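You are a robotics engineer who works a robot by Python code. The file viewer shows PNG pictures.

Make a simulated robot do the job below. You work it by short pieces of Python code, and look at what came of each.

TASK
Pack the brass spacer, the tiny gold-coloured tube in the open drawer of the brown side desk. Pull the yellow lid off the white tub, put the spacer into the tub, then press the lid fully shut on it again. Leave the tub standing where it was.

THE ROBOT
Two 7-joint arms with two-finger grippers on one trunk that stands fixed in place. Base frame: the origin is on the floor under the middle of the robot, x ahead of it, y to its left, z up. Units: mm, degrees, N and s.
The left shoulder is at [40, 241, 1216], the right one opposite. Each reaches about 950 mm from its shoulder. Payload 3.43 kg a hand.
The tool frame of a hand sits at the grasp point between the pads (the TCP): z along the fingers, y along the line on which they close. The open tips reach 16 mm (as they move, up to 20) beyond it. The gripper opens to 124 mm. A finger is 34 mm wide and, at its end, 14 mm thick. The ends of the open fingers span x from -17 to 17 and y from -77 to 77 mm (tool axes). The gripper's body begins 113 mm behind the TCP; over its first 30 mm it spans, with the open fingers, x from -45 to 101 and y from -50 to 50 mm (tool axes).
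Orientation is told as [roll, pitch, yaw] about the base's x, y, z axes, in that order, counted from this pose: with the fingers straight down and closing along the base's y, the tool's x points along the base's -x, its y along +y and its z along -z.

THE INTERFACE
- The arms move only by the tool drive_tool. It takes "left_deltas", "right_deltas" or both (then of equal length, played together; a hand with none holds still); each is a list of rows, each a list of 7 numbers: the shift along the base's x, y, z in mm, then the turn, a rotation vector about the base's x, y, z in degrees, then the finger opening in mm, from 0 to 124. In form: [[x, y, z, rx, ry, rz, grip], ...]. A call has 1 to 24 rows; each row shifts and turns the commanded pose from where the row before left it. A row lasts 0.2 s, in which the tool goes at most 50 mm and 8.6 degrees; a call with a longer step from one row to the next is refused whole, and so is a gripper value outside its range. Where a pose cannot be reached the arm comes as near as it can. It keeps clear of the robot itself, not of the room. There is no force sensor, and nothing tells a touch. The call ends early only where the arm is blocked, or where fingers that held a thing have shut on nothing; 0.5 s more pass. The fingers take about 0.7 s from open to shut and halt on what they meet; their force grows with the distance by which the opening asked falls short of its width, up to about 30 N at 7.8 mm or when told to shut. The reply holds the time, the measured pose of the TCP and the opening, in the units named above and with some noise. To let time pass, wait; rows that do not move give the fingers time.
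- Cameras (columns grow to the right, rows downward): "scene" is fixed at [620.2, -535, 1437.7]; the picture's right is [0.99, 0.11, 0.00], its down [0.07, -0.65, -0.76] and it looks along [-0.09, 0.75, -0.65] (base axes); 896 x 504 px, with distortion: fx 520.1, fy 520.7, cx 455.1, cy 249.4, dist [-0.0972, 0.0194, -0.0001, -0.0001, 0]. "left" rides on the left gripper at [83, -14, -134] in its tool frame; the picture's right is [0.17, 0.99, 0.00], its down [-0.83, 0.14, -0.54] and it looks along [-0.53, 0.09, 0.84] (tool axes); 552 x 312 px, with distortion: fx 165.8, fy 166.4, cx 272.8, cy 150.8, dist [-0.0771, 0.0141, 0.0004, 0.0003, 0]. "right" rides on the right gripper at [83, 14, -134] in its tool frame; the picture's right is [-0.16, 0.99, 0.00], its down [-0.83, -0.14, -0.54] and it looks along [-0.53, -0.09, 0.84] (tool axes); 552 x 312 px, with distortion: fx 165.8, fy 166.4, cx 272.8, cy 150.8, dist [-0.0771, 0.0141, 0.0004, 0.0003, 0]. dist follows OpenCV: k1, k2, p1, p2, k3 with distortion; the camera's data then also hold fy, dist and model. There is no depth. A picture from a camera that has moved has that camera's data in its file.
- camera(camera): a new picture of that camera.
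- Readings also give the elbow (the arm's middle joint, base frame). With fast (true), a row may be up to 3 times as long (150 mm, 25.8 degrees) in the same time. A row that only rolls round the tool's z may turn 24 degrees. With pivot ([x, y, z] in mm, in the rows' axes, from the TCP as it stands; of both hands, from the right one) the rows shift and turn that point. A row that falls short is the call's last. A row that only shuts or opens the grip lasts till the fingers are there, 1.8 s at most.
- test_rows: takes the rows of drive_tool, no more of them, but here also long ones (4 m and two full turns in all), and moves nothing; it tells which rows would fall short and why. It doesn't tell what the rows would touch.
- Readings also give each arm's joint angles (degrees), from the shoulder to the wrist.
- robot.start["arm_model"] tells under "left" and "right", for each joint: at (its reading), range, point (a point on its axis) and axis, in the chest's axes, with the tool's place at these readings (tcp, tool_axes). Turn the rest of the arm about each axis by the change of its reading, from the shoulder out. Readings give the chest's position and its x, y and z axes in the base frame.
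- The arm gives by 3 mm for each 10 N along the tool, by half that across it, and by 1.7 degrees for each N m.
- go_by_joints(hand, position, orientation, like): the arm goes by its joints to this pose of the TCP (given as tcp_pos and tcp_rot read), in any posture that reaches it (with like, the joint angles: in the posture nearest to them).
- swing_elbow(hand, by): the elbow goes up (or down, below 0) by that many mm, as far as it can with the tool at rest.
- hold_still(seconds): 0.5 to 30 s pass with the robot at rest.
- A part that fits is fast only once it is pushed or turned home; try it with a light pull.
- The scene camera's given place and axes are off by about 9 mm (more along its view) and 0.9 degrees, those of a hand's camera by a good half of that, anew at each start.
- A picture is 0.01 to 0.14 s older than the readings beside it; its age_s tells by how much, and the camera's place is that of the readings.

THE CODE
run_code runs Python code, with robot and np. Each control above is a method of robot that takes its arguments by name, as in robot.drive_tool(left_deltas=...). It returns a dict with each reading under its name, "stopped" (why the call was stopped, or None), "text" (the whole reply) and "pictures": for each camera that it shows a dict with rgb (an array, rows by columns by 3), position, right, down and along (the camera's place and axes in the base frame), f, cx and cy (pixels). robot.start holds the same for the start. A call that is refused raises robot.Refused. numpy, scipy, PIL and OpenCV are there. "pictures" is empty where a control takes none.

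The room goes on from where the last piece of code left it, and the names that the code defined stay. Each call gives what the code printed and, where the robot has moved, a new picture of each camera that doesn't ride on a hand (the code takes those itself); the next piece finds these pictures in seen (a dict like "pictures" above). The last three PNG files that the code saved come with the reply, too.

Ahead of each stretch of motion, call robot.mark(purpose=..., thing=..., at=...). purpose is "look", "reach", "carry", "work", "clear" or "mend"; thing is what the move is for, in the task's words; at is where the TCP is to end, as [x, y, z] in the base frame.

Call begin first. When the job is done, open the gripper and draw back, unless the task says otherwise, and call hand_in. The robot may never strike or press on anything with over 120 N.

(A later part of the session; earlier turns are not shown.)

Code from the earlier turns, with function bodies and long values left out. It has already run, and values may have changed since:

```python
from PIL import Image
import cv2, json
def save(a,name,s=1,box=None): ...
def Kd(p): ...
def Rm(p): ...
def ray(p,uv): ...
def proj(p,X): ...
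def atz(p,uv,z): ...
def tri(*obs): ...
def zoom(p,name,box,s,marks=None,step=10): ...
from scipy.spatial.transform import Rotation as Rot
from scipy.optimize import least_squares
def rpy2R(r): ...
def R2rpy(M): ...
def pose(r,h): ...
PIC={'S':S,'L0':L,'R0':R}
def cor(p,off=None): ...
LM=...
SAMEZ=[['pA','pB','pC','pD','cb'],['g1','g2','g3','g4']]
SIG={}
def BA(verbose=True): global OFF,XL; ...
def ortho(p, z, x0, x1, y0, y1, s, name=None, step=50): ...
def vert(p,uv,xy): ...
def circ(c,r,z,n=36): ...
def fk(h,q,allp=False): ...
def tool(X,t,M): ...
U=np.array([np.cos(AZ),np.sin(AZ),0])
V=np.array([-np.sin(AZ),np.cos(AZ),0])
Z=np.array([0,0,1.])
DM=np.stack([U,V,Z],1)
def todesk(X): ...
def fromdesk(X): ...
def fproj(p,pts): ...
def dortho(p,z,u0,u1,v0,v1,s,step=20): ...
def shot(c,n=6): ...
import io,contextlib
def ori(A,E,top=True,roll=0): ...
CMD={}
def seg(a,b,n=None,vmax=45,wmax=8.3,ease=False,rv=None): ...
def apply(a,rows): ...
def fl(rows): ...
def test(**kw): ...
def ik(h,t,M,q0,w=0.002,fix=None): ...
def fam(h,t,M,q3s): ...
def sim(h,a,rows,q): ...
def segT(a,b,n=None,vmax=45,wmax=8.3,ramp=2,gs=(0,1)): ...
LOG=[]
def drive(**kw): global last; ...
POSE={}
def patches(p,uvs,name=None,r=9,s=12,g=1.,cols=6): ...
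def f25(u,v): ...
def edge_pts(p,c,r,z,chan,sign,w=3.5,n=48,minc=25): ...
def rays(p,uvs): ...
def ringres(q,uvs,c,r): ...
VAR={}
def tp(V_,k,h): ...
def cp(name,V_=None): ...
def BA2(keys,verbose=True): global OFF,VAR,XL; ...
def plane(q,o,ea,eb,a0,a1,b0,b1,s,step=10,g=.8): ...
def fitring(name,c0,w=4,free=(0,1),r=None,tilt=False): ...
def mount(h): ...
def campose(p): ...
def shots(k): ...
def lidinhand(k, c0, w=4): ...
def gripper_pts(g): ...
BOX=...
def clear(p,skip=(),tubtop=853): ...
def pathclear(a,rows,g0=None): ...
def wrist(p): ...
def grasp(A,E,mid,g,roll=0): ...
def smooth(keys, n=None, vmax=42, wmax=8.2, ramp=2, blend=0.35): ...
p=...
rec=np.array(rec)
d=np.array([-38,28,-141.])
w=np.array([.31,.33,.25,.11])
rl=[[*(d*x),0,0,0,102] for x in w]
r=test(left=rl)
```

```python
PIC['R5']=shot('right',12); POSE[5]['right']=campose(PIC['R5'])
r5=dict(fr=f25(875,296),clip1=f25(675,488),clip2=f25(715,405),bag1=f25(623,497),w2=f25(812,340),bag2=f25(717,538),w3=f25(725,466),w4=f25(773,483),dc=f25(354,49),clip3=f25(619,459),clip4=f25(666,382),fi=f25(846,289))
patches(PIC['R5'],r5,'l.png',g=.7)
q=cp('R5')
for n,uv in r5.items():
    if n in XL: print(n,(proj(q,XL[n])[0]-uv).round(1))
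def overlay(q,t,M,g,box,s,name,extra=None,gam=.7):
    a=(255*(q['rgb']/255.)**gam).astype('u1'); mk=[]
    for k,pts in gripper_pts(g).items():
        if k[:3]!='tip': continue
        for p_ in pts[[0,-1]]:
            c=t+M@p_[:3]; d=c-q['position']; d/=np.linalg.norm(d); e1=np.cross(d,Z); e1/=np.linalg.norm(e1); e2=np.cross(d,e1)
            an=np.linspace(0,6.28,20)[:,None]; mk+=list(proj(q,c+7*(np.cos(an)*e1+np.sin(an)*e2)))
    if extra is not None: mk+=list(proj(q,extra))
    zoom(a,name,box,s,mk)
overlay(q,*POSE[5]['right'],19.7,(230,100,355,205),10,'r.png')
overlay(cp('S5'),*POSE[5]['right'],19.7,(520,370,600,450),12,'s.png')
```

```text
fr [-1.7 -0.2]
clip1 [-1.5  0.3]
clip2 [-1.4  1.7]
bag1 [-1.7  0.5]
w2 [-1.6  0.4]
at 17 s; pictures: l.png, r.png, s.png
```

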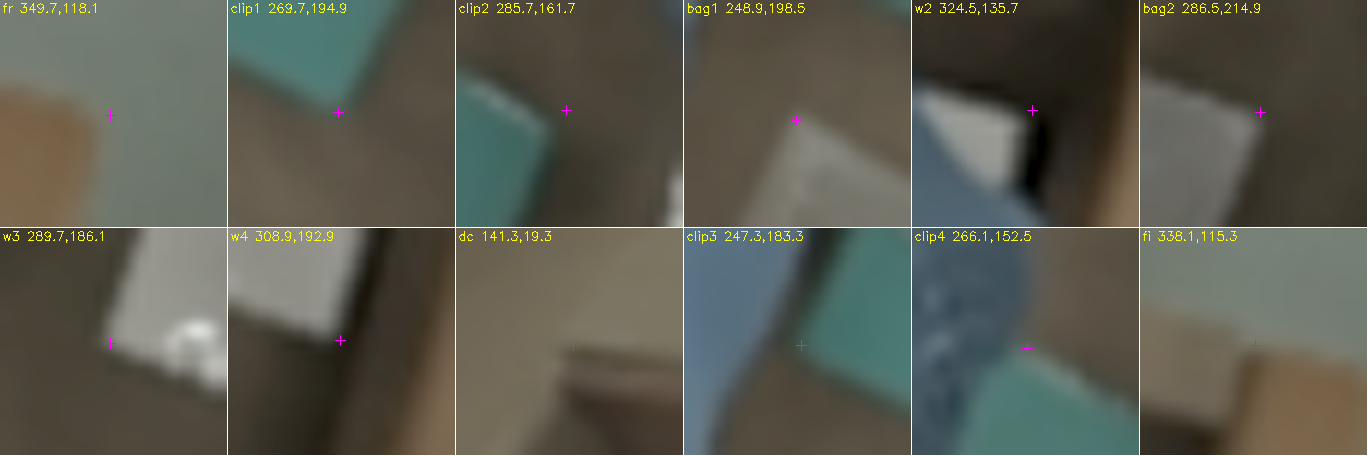

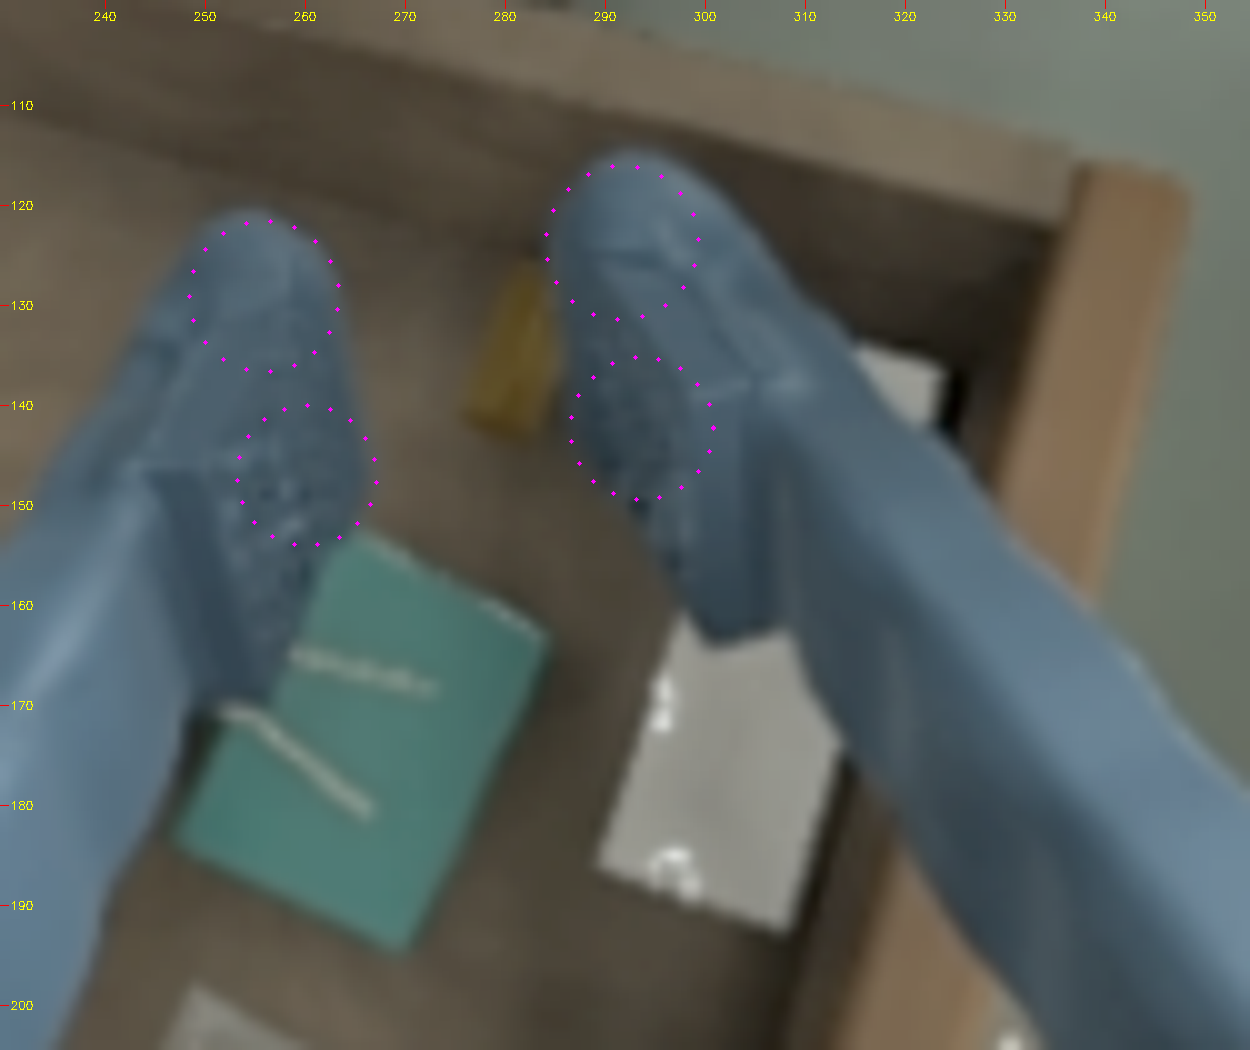

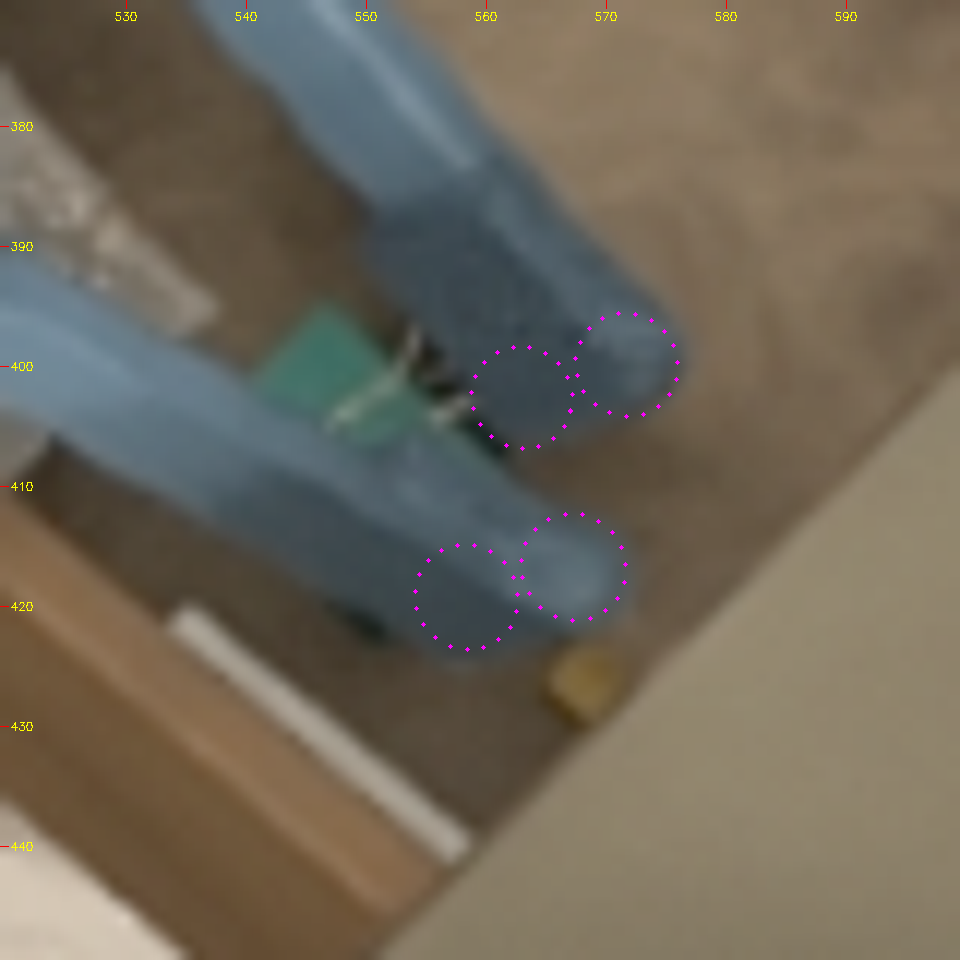

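```python
r5=dict(fr=(348.9,117.6),clip1=(269.9,195.1),clip2=(284.7,163),bag1=(248.9,197.9),w2=(324.3,136.3))
for n,uv in r5.items(): LM[n]['R5']=uv; SIG[n]=.5
for n in ('clip1','clip2','bag1'): LM[n].pop('R0',None)
LM['fr']['L2']=(414.1,77.2); LM['w2']['L2']=(391.3,78.8); LM['w1']['L2']=(383.2,74.8)
LM['clip3']={'S':(546.6,394.6),'R5':(246.8,183.3)}
LM['clip4']={'S':(563.3,410.7),'R5':(265.7,152.2),'R2':(444.3,259.7)}
LM['w3']={'S':(535.3,419.8),'R5':(289.2,186.2)}
LM['spacer'].pop('L0'); LM['spacer'].pop('R0')
SAMEZ.append(['w1','w2','w3'])
BA2([0,1,2,5])
def hexpts(c,Lh,af,az=0):
    a=np.array([np.cos(np.radians(az)),np.sin(np.radians(az)),0]); b=np.array([-a[1],a[0],0])
    return fromdesk([np.array(c)+s*Lh*a+af/np.sqrt(3)*(np.cos(k*np.pi/3)*b+np.sin(k*np.pi/3)*Z) for s in (-1,1) for k in range(6)])
def showhex(X,names,name,r=14,s=13):
    ims=[]
    for n in names:
        q=cp(n); uv=proj(q,X); u0,v0=uv.mean(0).round().astype(int)
        im=cv2.resize(q['rgb'][v0-r:v0+r+1,u0-r:u0+r+1],None,fx=s,fy=s,interpolation=cv2.INTER_CUBIC); im=np.clip(im*1.9,0,255).astype('u1')
        for u,v in uv: cv2.circle(im,(int((u-u0+r+.5)*s),int((v-v0+r+.5)*s)),2,(255,0,255),-1)
        cv2.putText(im,n,(3,14),0,.5,(255,255,0),1); ims.append(im)
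    while len(ims)%3: ims.append(ims[0]*0)
    Image.fromarray(np.vstack([np.hstack(ims[i:i+3]) for i in range(0,len(ims),3)])).save(name)
sc=todesk(XL['spacer'])
showhex(hexpts(sc,10,9),['S0','R1','R2','L1','L2','R5'],'l.png')
Image.fromarray(np.vstack([np.hstack([dortho(cp(n),z,-60,20,-205,-85,4,10) for n in ('R1','R2','L2','R5')]) for z in (XL['fr'][2]-1,XL['w1'][2]-.5)])).save('r.png')
```

```text
pA [504.9 382.  746.7] [-506.4   55.1] S:-0.2,-0.1 R0:0.1,0.6 L0:0.0,0.6 R1:-0.1,0.2 L1:0.1,-0.3
pB [573.8 514.  746.6] [-538.6  200.4] S:0.2,-0.1 R0:-0.1,-0.0 L0:-0.1,0.0 R1:-0.0,-0.3 R2:-0.1,0.2
pC [761.3 415.1 746.8] [-331.6  245.6] S:0.4,-0.1 R0:0.1,-0.3 L0:-0.0,-0.5 R1:-0.0,0.1 L1:0.0,0.1 R2:-0.2,-0.2 L2:0.1,-0.1
pD [691.7 282.7 746.8] [-299.4   99.5] S:-0.1,-0.2 R0:-0.1,0.2 L0:0.3,-0.1 L1:-0.2,0.1 R2:0.3,0.1 L2:0.1,0.1
g1 [606.  146.9 659.9] [-277.5  -59.6] S:-0.1,0.0 L0:0.2,-0.4 R1:0.1,-0.1
g2 [676.8  79.5 659.8] [-179.9  -65.5] S:-0.0,-0.1 R0:0.0,0.2 L0:-0.5,-0.3 R1:-0.1,-0.1
g3 [634.4  35.7 660. ] [-184.3 -126.3] S:-0.1,0.7 R0:0.3,0.2 R1:-0.0,-0.2 L1:-0.1,0.5
g4 [563.5 103.  659.7] [-281.8 -120.5] S:-0.4,-0.2 L0:0.1,1.1 L1:0.3,-0.2
knob [606.6 -37.  665.1] [-158.6 -199.9] S:-0.0,-0.0 R0:-0.2,0.0 L0:0.1,-0.0
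spacer [753.5 -70.8 637.2] [ -24.5 -131.1] R1:0.3,0.3 L1:0.2,0.1 R2:-0.2,-0.3 L2:-0.0,0.2
cb [767.7 467.9 747. ] [-360.6  290.1] S:-0.5,0.2 R0:0.1,-0.4 L0:0.5,-0.1 R1:-0.2,-0.2 L1:-0.1,-0.2 R2:0.6,0.0
apron [258.9 522.7 686.2] [-785.1    4.3] S:0.0,-0.1 R0:-0.1,-0.1
b1 [ 47.9 238.8  43. ] [-763.7 -348.8] S:-0.3,0.0 L0:0.1,0.6
clip1 [691.  -30.6 631.1] [ -98.2 -140.6] S:-0.2,-0.0 R5:-0.0,-0.1
clip2 [719.8 -60.7 632.4] [ -56.8 -145.1] S:0.2,-0.0 R5:0.1,0.2
bag1 [696.2  -6.2 632.8] [-109.9 -118.6] S:0.2,-0.0 R5:0.0,0.1
pap1 [573.8  57.  630.8] [-244.3 -149.1] S:0.3,0.3 R0:0.3,0.3 L0:0.5,-0.5 L1:0.3,0.4
w1 [ 747.1 -102.1  631.4] [  -9.2 -159.2] R1:0.3,0.3 L1:0.2,0.2 R2:-0.2,-0.2 L2:0.2,0.0
w2 [ 733.6 -119.2  631.5] [  -8.6 -180.9] R1:0.2,0.0 L1:-0.2,-0.0 R2:-0.1,0.2 L2:-0.1,-0.1 R5:-0.0,-0.2
fr [ 729.8 -136.9  673.5] [  -0.  -196.9] R1:0.0,-0.2 L1:0.1,-0.0 L2:-0.1,-0.0 R5:0.1,0.1
clip3 [710.8 -12.1 645.7] [ -95.  -113.7] S:0.3,-0.1 R5:0.1,0.2
clip4 [738.5 -42.9 644.2] [ -53.9 -119.4] S:-0.5,0.9 R5:-1.3,-0.2 R2:0.2,0.1
w3 [692.4 -55.7 631.3] [ -81. -159.] S:0.1,-0.3 R5:0.2,-0.0
R1rh:-0.0,-0.2 R1rh:-0.3,0.1 L1lh:-0.0,0.0 L1lh:0.1,-0.0 R1rp:0.2,-0.2 R1rp:1.0,0.2 L1lp:-0.4,0.0 L1lp:-0.7,-0.4 S1lh:0.2,-0.7 S1rh:-0.8,-1.1 S1rh:0.4,-0.4 S0rh:-0.5,0.0 S0rs1:0.2,-0.1 S0rs1:0.0,0.0 S0rs2:-0.0,0.3 S0rs2:0.2,-0.0 S1ls1:-0.2,-0.4 S1ls1:-0.0,0.2 S1ls2:0.1,0.0 S1ls2:-0.5,-0.2 S1rs1:0.1,0.0 S1rs2:-0.3,-0.2 S1rs1:0.1,0.1 S1rs2:-0.1,0.0 L1rh:0.1,-0.8 L1rh:-0.0,0.3 S0lt:0.3,0.2 S0rt:1.0,-0.1 S1lt:-0.1,0.3
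ring S0 0.06 0.1
ring L1 -0.01 0.09
ring R1 0.05 0.24
ring L2 -0.02 0.1
ring R2 0.01 0.13
('o', 'scene') [  1.71   0.88 -12.24  -0.53  -0.9    0.17] [1.4 1.5 1.3 0.1 0.1 0.1]
('o', 'left') [-3.74  0.89 -0.52 -0.03  0.33  0.14] [0.4 0.6 0.9 0.1 0.1 0.1]
('o', 'right') [-3.44  5.63  7.58 -0.39  0.38 -0.24] [0.3 0.6 0.9 0.1 0.1 0.1]
('d', 0, 'left') [-0.11  0.38 -0.08  0.15  0.04  0.15] [0.7 0.8 0.7 0.2 0.2 0.2]
('d', 0, 'right') [-0.15  0.17  0.7   0.02 -0.04 -0.  ] [0.7 0.7 0.7 0.1 0.2 0.2]
('d', 1, 'left') [ 0.98 -0.07 -0.68  0.02 -0.01 -0.06] [0.6 0.5 0.5 0.1 0.1 0.1]
('d', 1, 'right') [-0.08 -0.7  -0.14 -0.09 -0.    0.13] [0.5 0.5 0.5 0.1 0.1 0.1]
('d', 2, 'left') [-1.08 -0.9   0.2  -0.    0.08  0.  ] [0.6 0.5 0.5 0.1 0.2 0.2]
('d', 2, 'right') [ 0.4   0.1  -0.35 -0.05 -0.03  0.09] [0.5 0.5 0.5 0.1 0.1 0.1]
('d', 5, 'left') [0. 0. 0. 0. 0. 0.] [0.8 0.8 0.8 0.3 0.2 0.3]
('d', 5, 'right') [ 0.    0.94  0.32  0.06 -0.04  0.05] [0.6 0.6 0.8 0.2 0.2 0.2]
b [144.01   0.26 134.96] [0.5 0.2 3.6]
ring [744.47 160.74 855.93  48.35] [0.6 0.5 0.8 0.2]
('g', 'h') [  12.57   39.05 -103.91] [0.7 0.3 0.8]
('g', 'p') [ 16.19  58.35 -16.81] [2.4 1.5 3.1]
('g', 's1') [  15.02   49.66 -148.69] [0.4 1.3 0.9]
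('g', 's2') [  15.11   49.97 -121.94] [0.4 1.3 0.9]
('g', 't') [-0.   73.28 15.69] [1.  1.4 0.9]
cost 51.09441437706622
at 17 s; pictures: l.png, r.png
```

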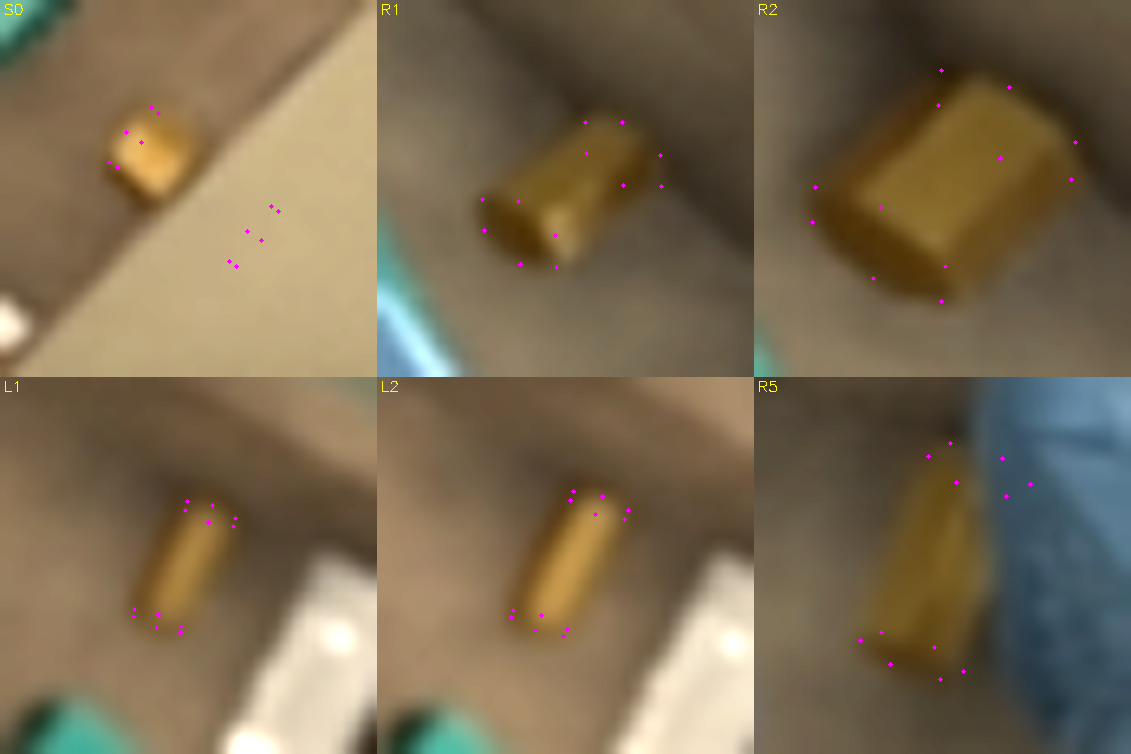

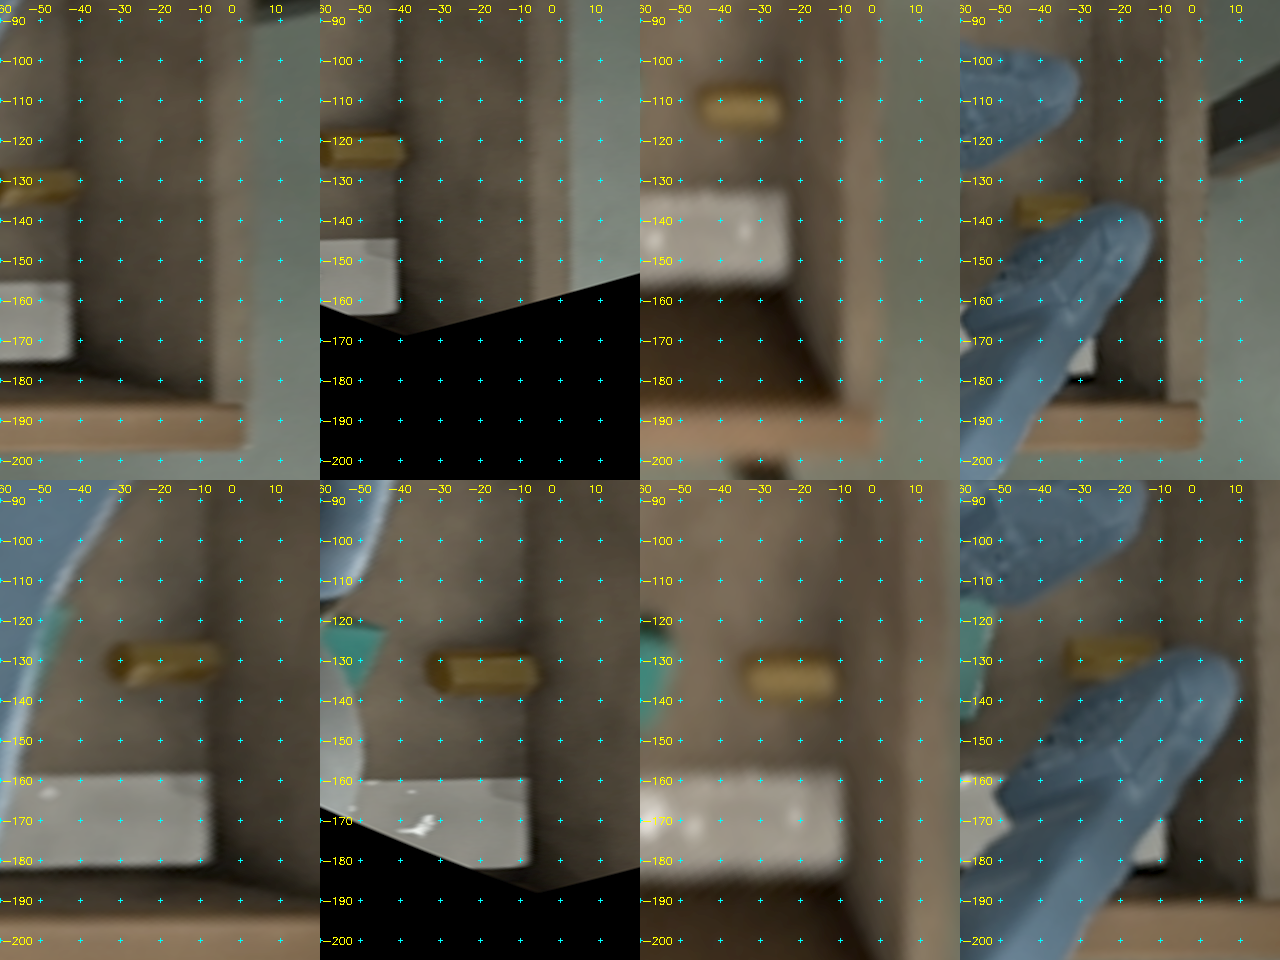

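```python
BOX['side']=([-8,-197,620],[1,100,673]); BOX['clip']=([-99,-147,631],[-55,-113,646]); BOX['front']=([-480,-197,615],[1,-185.5,673.5])
def spheres(t,M,g):
    G=gripper_pts(g); return {k:todesk(t+M@G[n][i,:3]).round(1) for k,n,i in [('Rlow','tip+1',0),('Rup','tip+1',-1),('Llow','tip-1',0)]}
gS=grasp(-15,39.5,[-33.8,-132.8,639],15); print(wrist(gS),spheres(*gS),{k:v for k,v in clear(gS).items() if v[0]<25})
t,M=tp(VAR,5,'right'); CMD['right']=[t,M,20]
p1=[gS[0]+Z*7-U*1.5,gS[1],15]
rr=segT(CMD['right'],p1,n=6,gs=(0,.05)); print(pathclear(CMD['right'],rr),[r[6] for r in rr])
r=test(right=rr+seg(p1,gS,n=2))
if 'every row' in r['text']:
    robot.mark(purpose='reach',thing='brass spacer',at=[float(x) for x in gS[0]])
    drive(right=rr); shots(8)
    lidinhand(8,np.array([697.5,331.2,760.8]),6)
    PIC['R8']=shot('right',10)
    overlay(cp('R8'),*POSE[8]['right'],last['right_grip_width'],(225,105,350,210),10,'r.png',hexpts([-23.5,-131.2,636],10,9))
    overlay(cp('S8'),*POSE[8]['right'],last['right_grip_width'],(520,370,600,450),12,'s.png')
```

```text
697.8190327177126 {'Rlow': array([ -27.6, -145.9,  639. ]), 'Rup': array([ -16.1, -140.5,  654.4]), 'Llow': array([ -40. , -119.7,  639. ])} {'floor': (1.0, 'tip-1'), 'side': (1.1, 'tip+1'), 'front': (3.2, 'fin+1'), 'clip': (1.1, 'fin-1')}
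{'floor': (8.0, 'tip-1', 6), 'side': (2.6, 'tip+1', 6), 'front': (7.7, 'fin+1', 6), 'table': (38.3, 'tip+1', 1), 'desk': (109.4, 'tip-1', 1), 'clip': (5.0, 'tip-1', 5), 'gbox': (43.4, 'body', 6), 'bag': (130.3, 'fin-1', 1), 'tub': (119.5, 'body', 2)} [15.0, 15.0, 15.0, 15.0, 15.0, 15.0]
every row is in reach
stopped None t 19.0
left [696.8 329.6 774.2] err [ 2.2  3.  -0.7] [-0.05 -0.31  0.02] grip 115.7 [60.6, 32.9, -63.4, 53.2, -136.8, 84.0, -36.6]
right [740.5 -66.2 659.1] err [-1.9 -1.5 -1.4] [ 0.21  0.05 -0.17] grip 15.2 [55.3, -5.3, -101.9, 29.0, 26.7, -52.7, -64.8]
left cam-derived [697.  330.8 776.2] minus cmd [2.5 4.2 1.3] [-0.01 -0.3   0.06]
right cam-derived [741.2 -65.5 659.1] minus cmd [-1.2 -0.8 -1.3] [ 0.2   0.   -0.14]
L8 centre [697.3 331.3 761. ] tilt [-0.3 -0.3] in hand [-3.2 -0.6 14.9] n 48 0.07
at 19 s; pictures: scene, r.png, s.png
```

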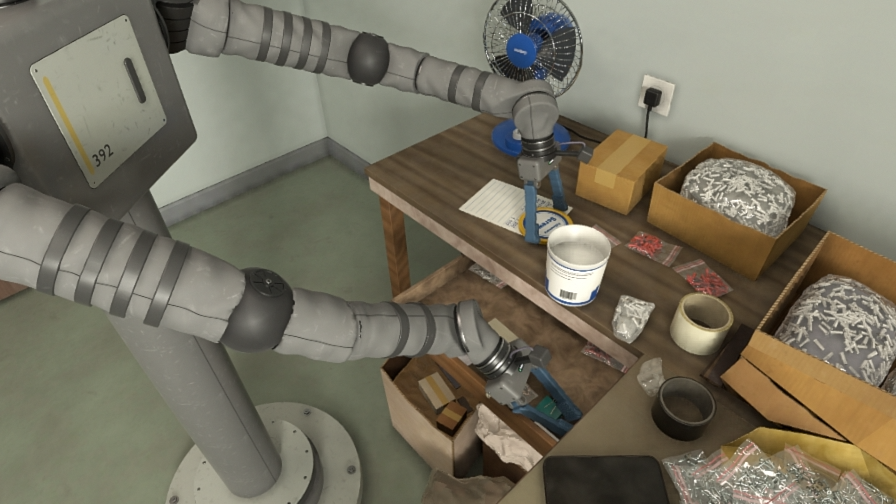

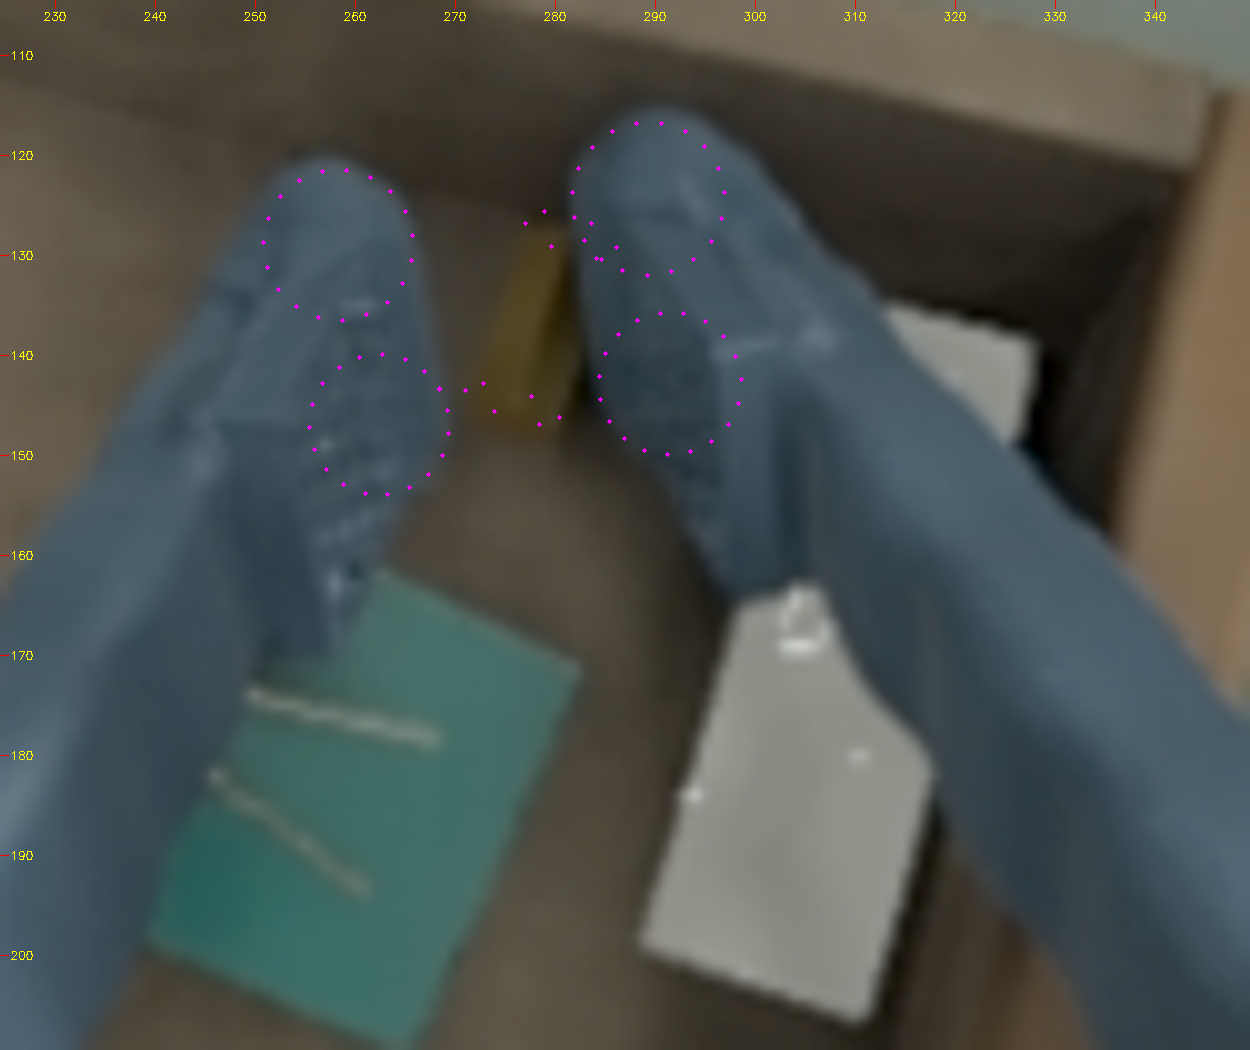

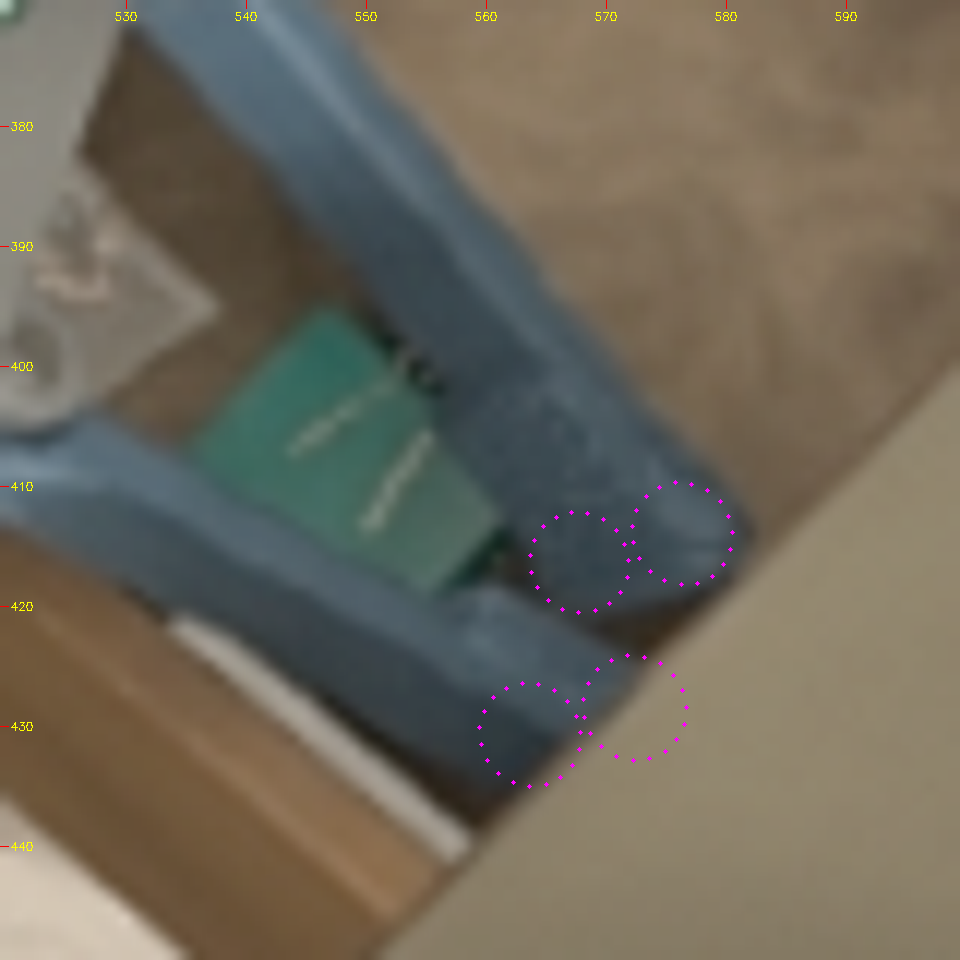

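```python
r8=dict(clip2=(283,171),clip1=(265,209.6),clip3=(238.7,198.7),w3=(288.3,199.3),w2=(328.6,138.7))
def locate(k,obs,h='right',cam=None):
    name=(cam or h[0].upper())+str(k); key=('d',k,h)
    def f(d):
        VAR[key]=d; q=cp(name); return np.r_[np.concatenate([(proj(q,XL[n])[0]-uv)/.35 for n,uv in obs.items()]),d/[1,1,1,.08,.08,.08]]
    s=least_squares(f,np.zeros(6)); VAR[key]=s.x; print('d',s.x.round(2),'res',(s.fun[:-6]*.35).round(1)); return tp(VAR,k,h)
t,M=locate(8,r8); print(t,spheres(t,M,15.2))
q=cp('R8'); patches(q,{n:proj(q,XL[n])[0] for n in ['clip1','clip2','clip3','w2','w3','fr','bag1']},'s.png',g=.7,cols=4)
showhex(hexpts([-24,-131.2,636],10,9),['S0','R1','R2','L2','R5','R8'],'l.png')
Image.fromarray(np.hstack([dortho(q,z,-60,10,-190,-95,8,5) for z in (636,672.5)])).save('r.png')
```

```text
d [ 1.3   0.61  1.29  0.01  0.02 -0.04] res [-0.2  0.7  0.7  0.5 -1.  -1.3  0.4 -0.1  0.1  0.1]
[742.49969524 -64.86004813 660.40841117] {'Rlow': array([ -29. , -146.1,  645.9]), 'Rup': array([ -17.4, -140.8,  661.3]), 'Llow': array([ -41.3, -119.6,  646. ])}
at 19 s; pictures: s.png, l.png, r.png
```

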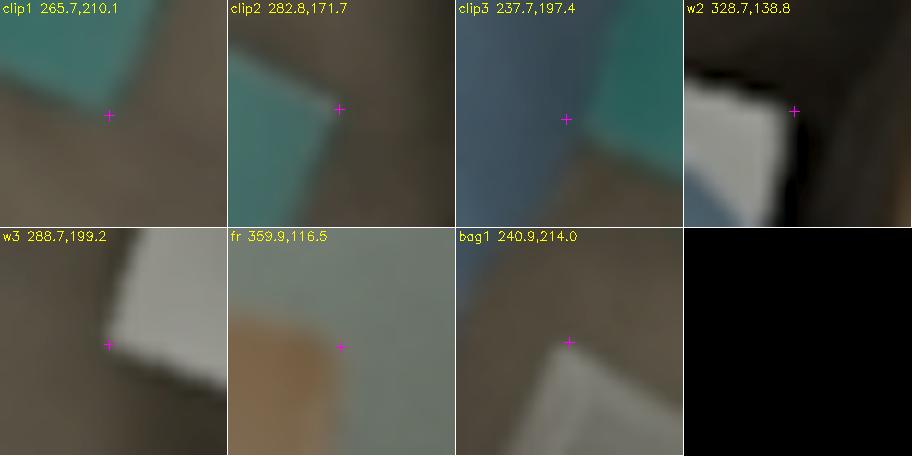

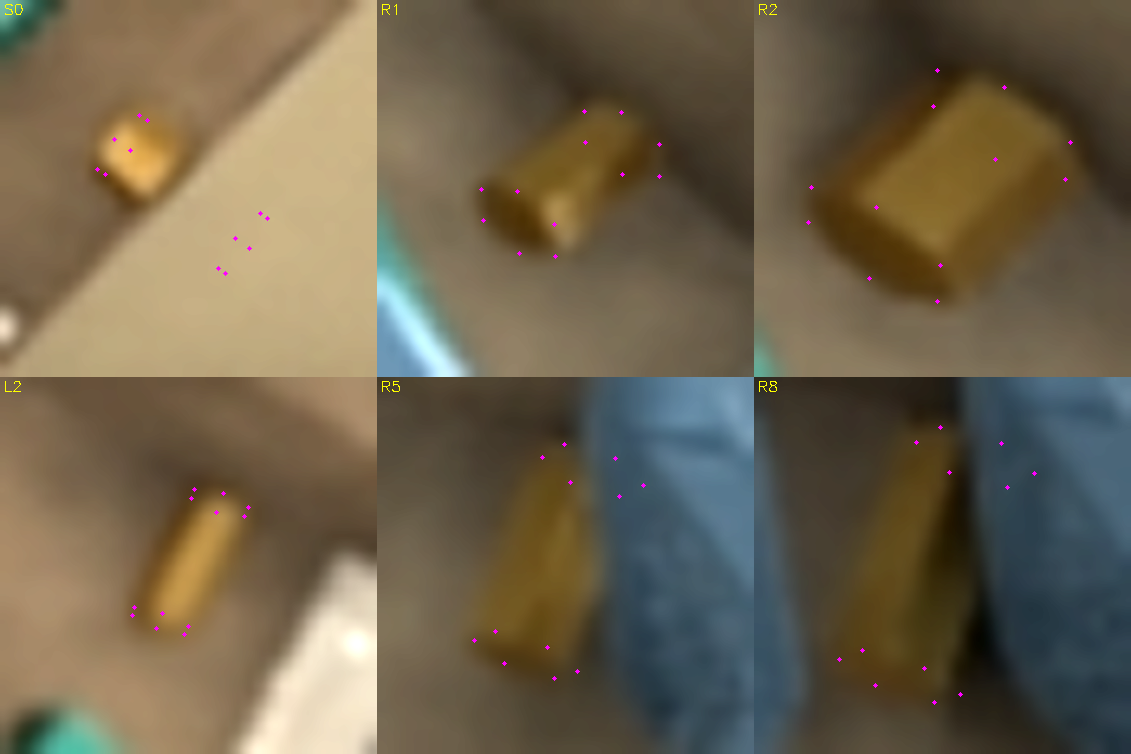

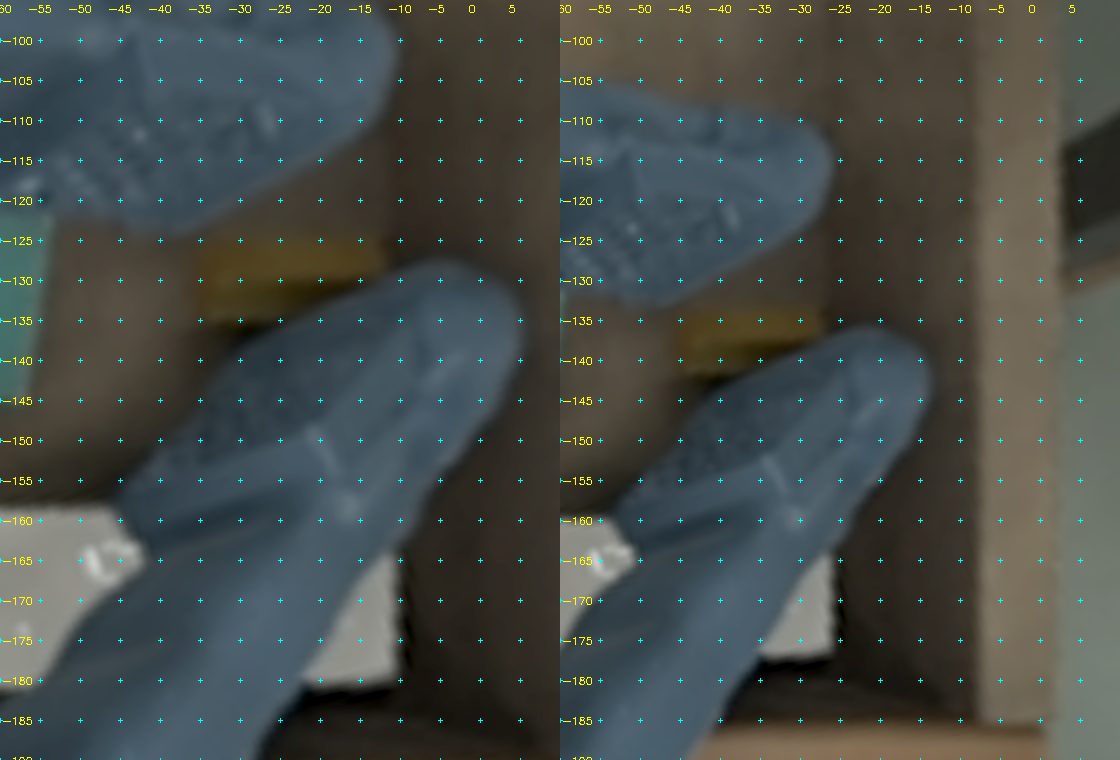

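```python
CMD['right']=[t,M,15]
d=U*1.5+V*1.0-Z*7.0
robot.mark(purpose='reach',thing='brass spacer',at=[float(x) for x in t+d])
drive(right=[[*(d*.45),0,0,0,15],[*(d*.35),0,0,0,15],[*(d*.2),0,0,0,15],[0,0,0,0,0,0,15],[0,0,0,0,0,0,4.5]]); shots(9)
PIC['R9']=shot('right',10); VAR[('d',9,'right')]=VAR[('d',8,'right')].copy()
def view(k,name='r.png'):
    a=PIC['R%d'%k]['rgb']; zoom((255*(a/255.)**.65).astype('u1'),name,(225,100,365,225),9)
view(9); zoom(PIC['S9'],'s.png',(520,370,600,450),10)
```

```text
stopped None t 20.7
left [696.7 329.6 774.3] err [ 2.1  3.  -0.6] [-0.05 -0.31  0.02] grip 115.7 [60.6, 32.9, -63.4, 53.1, -136.8, 84.0, -36.6]
right [743.1 -65.8 653. ] err [-1.2 -0.7 -0.4] [-0.39 -0.18 -0.07] grip 5.8 [54.3, -8.7, -102.5, 21.9, 26.1, -48.7, -66.7]
left cam-derived [696.9 330.7 776.3] minus cmd [2.4 4.1 1.3] [-0.01 -0.31  0.06]
right cam-derived [744.4 -64.8 654.2] minus cmd [0.1 0.2 0.8] [-0.42 -0.25 -0.05]
at 21 s; pictures: scene, r.png, s.png
```

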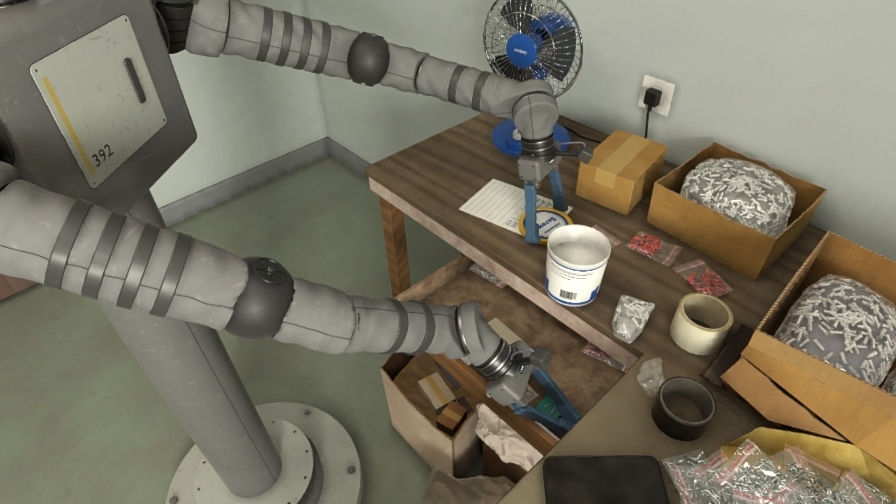

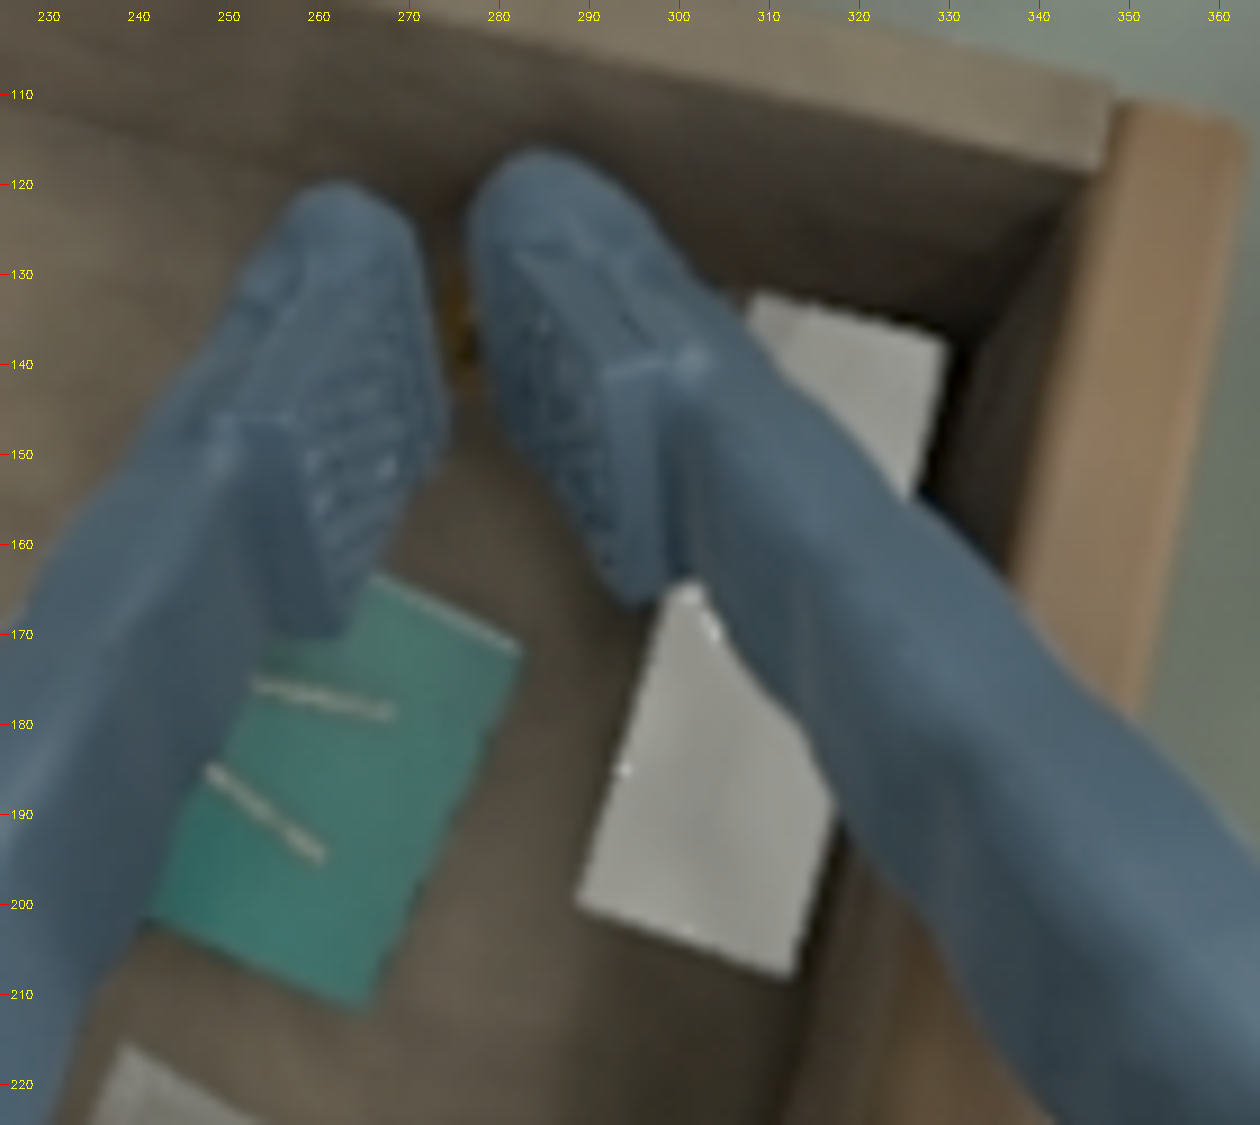

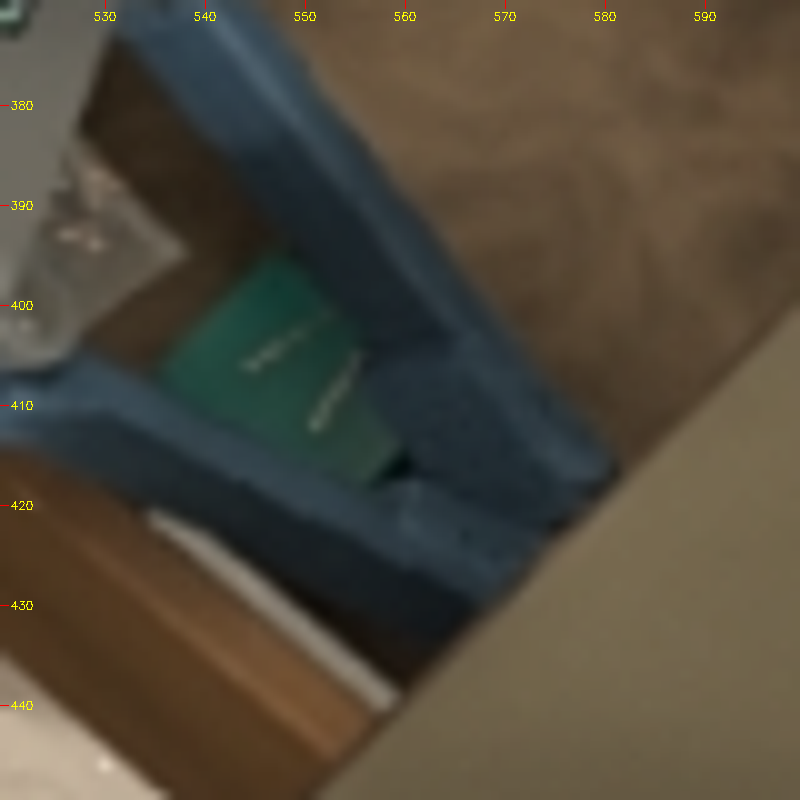

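```python
r9=dict(clip2=(283,171.8),clip1=(265,212.2),w3=(288.2,200.4),w2=(330.3,137.8),bag1=(238.5,215.2),fr=(363.6,113.4))
t,M=locate(9,r9); print(t,spheres(t,M,5.8),clear([t,M,5.8]))
q=cp('R9'); q8=cp('R8')
def boost(q,k=2.2): q=dict(q); q['rgb']=np.clip(q['rgb']*k,0,255).astype('u1'); return q
Image.fromarray(np.hstack([dortho(boost(x,1.6),636,-55,5,-160,-100,11,5) for x in (q8,q)])).save('r.png')
print(LOG[-1]['text'])
save(PIC['R9']['rgb'],'l.png',2)
```

```text
d [-0.84 -0.04 -0.53  0.   -0.01  0.03] res [-0.4 -0.2 -0.3 -0.5  0.5 -0.  -0.1 -0.2  0.3  0.7 -0.   0.2]
[743.55251982 -64.86901683 653.70501951] {'Rlow': array([ -30.8, -141.5,  640. ]), 'Rup': array([ -19.3, -136.2,  655.5]), 'Llow': array([ -39.1, -123.6,  639.9])} {'floor': (1.9, 'tip-1'), 'side': (4.3, 'tip+1'), 'front': (5.4, 'fin+1'), 'table': (56.1, 'fin+1'), 'desk': (115.1, 'fin-1'), 'clip': (1.8, 'fin-1'), 'gbox': (36.9, 'body'), 'bag': (129.7, 'body'), 'tub': (119.3, 'body')}
time_s: 20.7
left_tcp_pos: [696.7, 329.6, 774.3]
left_tcp_rot: [-0.1, 12.3, 152.0]
left_grip_width: 115.7
left_joint angles: [60.6, 32.9, -63.4, 53.1, -136.8, 84.0, -36.6]
left_elbow: [329.2, 416.2, 1069.1]
right_tcp_pos: [743.1, -65.8, 653.0]
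right_tcp_rot: [0.2, 50.7, 164.9]
right_grip_width: 5.8
right_joint angles: [54.3, -8.7, -102.5, 21.9, 26.1, -48.7, -66.7]
right_elbow: [328.1, -153.6, 1002.7]
right joints allow a turn about the tool's z of: [260.0, -110.0]
chest position: [-0.5, 0.3, 1215.4]
chest axes: [[1.0, 0.0, 0.0002], [0.0, 1.0, 0.0], [-0.0002, 0.0, 1.0]]
at 21 s; pictures: r.png, l.png
```

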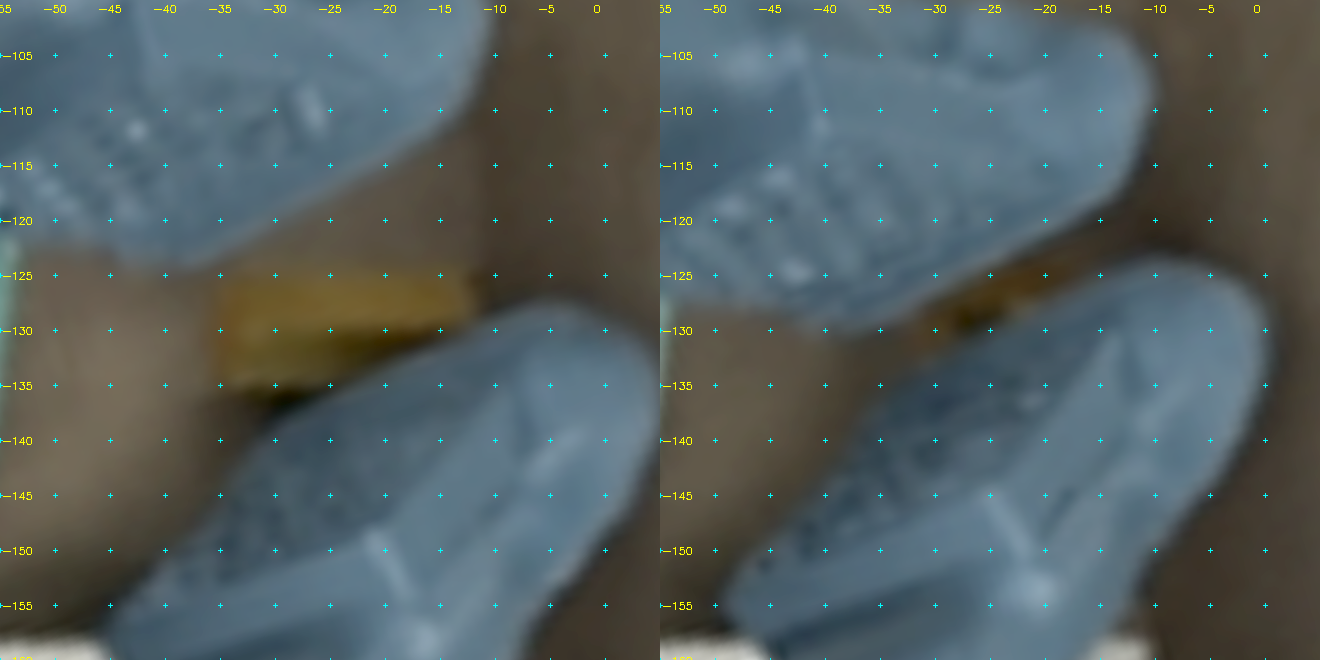

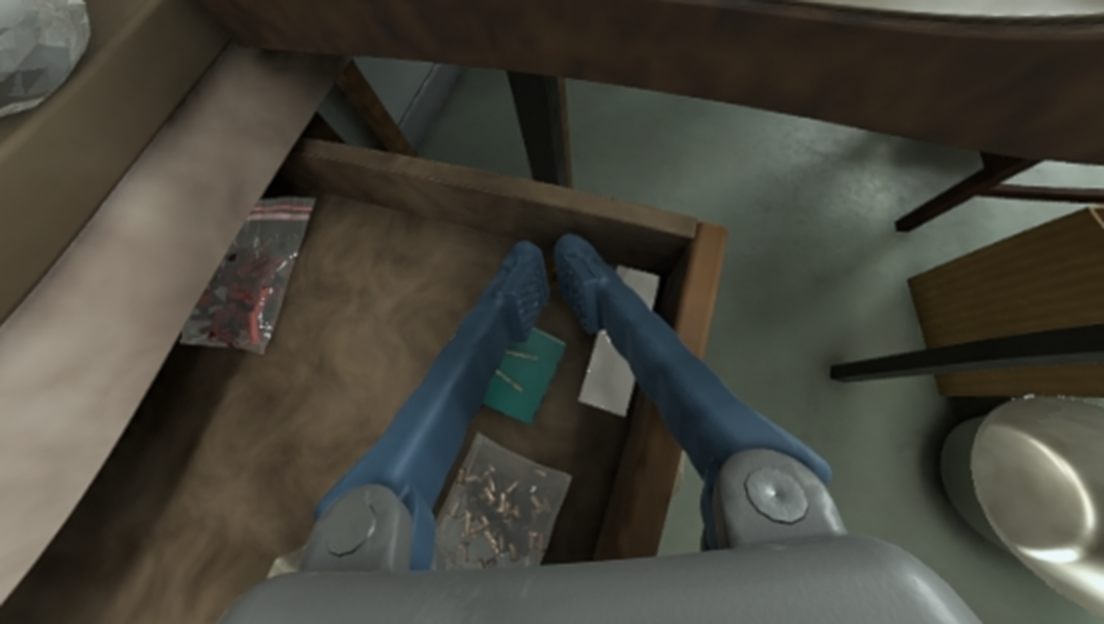

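```python
q8j=np.array(LOG[-2]['right_joint angles']); q9j=np.array(LOG[-1]['right_joint angles'])
a8,M8=fk('right',q8j); a9,M9=fk('right',q9j)
print(a8,a9,(a9-a8-d)@DM,Rot.from_matrix(M9@M8.T).as_rotvec(degrees=True))
for q3 in (-101.9,-102.5,-103):
    qq,e=ik('right',a8+d,M8,q8j,fix=(2,q3)); print(qq.round(1),(q9j-qq).round(2),e)
print((tp(VAR,9,'right')[0]-tp(VAR,8,'right')[0]-d)@DM)
Image.fromarray(np.hstack([dortho(cp(n),673.5,-130,10,-230,-100,5,10) for n in ('S9','R9')])).save('r.png')
a=(255*(PIC['S9']['rgb']/255.)**.7).astype('u1'); G=gripper_pts(5.8)['fin+1']
zoom(a,'s.png',(480,360,600,460),10,proj(cp('S9'),G[:,:3]@M.T+t))
```

```text
[740.87065802 -67.43808106 658.73987987] [742.3456244  -65.5753574  652.52831357] [-1.57159098  1.37489788  0.7884337 ] [-0.37481753 -0.05537077  0.05664821]
[  54.3   -8.2 -101.9   22.5   25.7  -48.6  -66.7] [ 0.05 -0.54 -0.6  -0.6   0.41 -0.13 -0.04] 7.491762654656714e-05
[  54.4   -8.2 -102.5   22.5   26.2  -48.5  -66.5] [-0.07 -0.52  0.   -0.6  -0.05 -0.16 -0.22] 7.462187997837392e-05
[  54.5   -8.2 -103.    22.5   26.5  -48.5  -66.3] [-0.16 -0.5   0.5  -0.6  -0.44 -0.19 -0.37] 7.439386871688015e-05
[-0.68889499 -0.32871117  0.29660834]
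at 21 s; pictures: r.png, s.png
```

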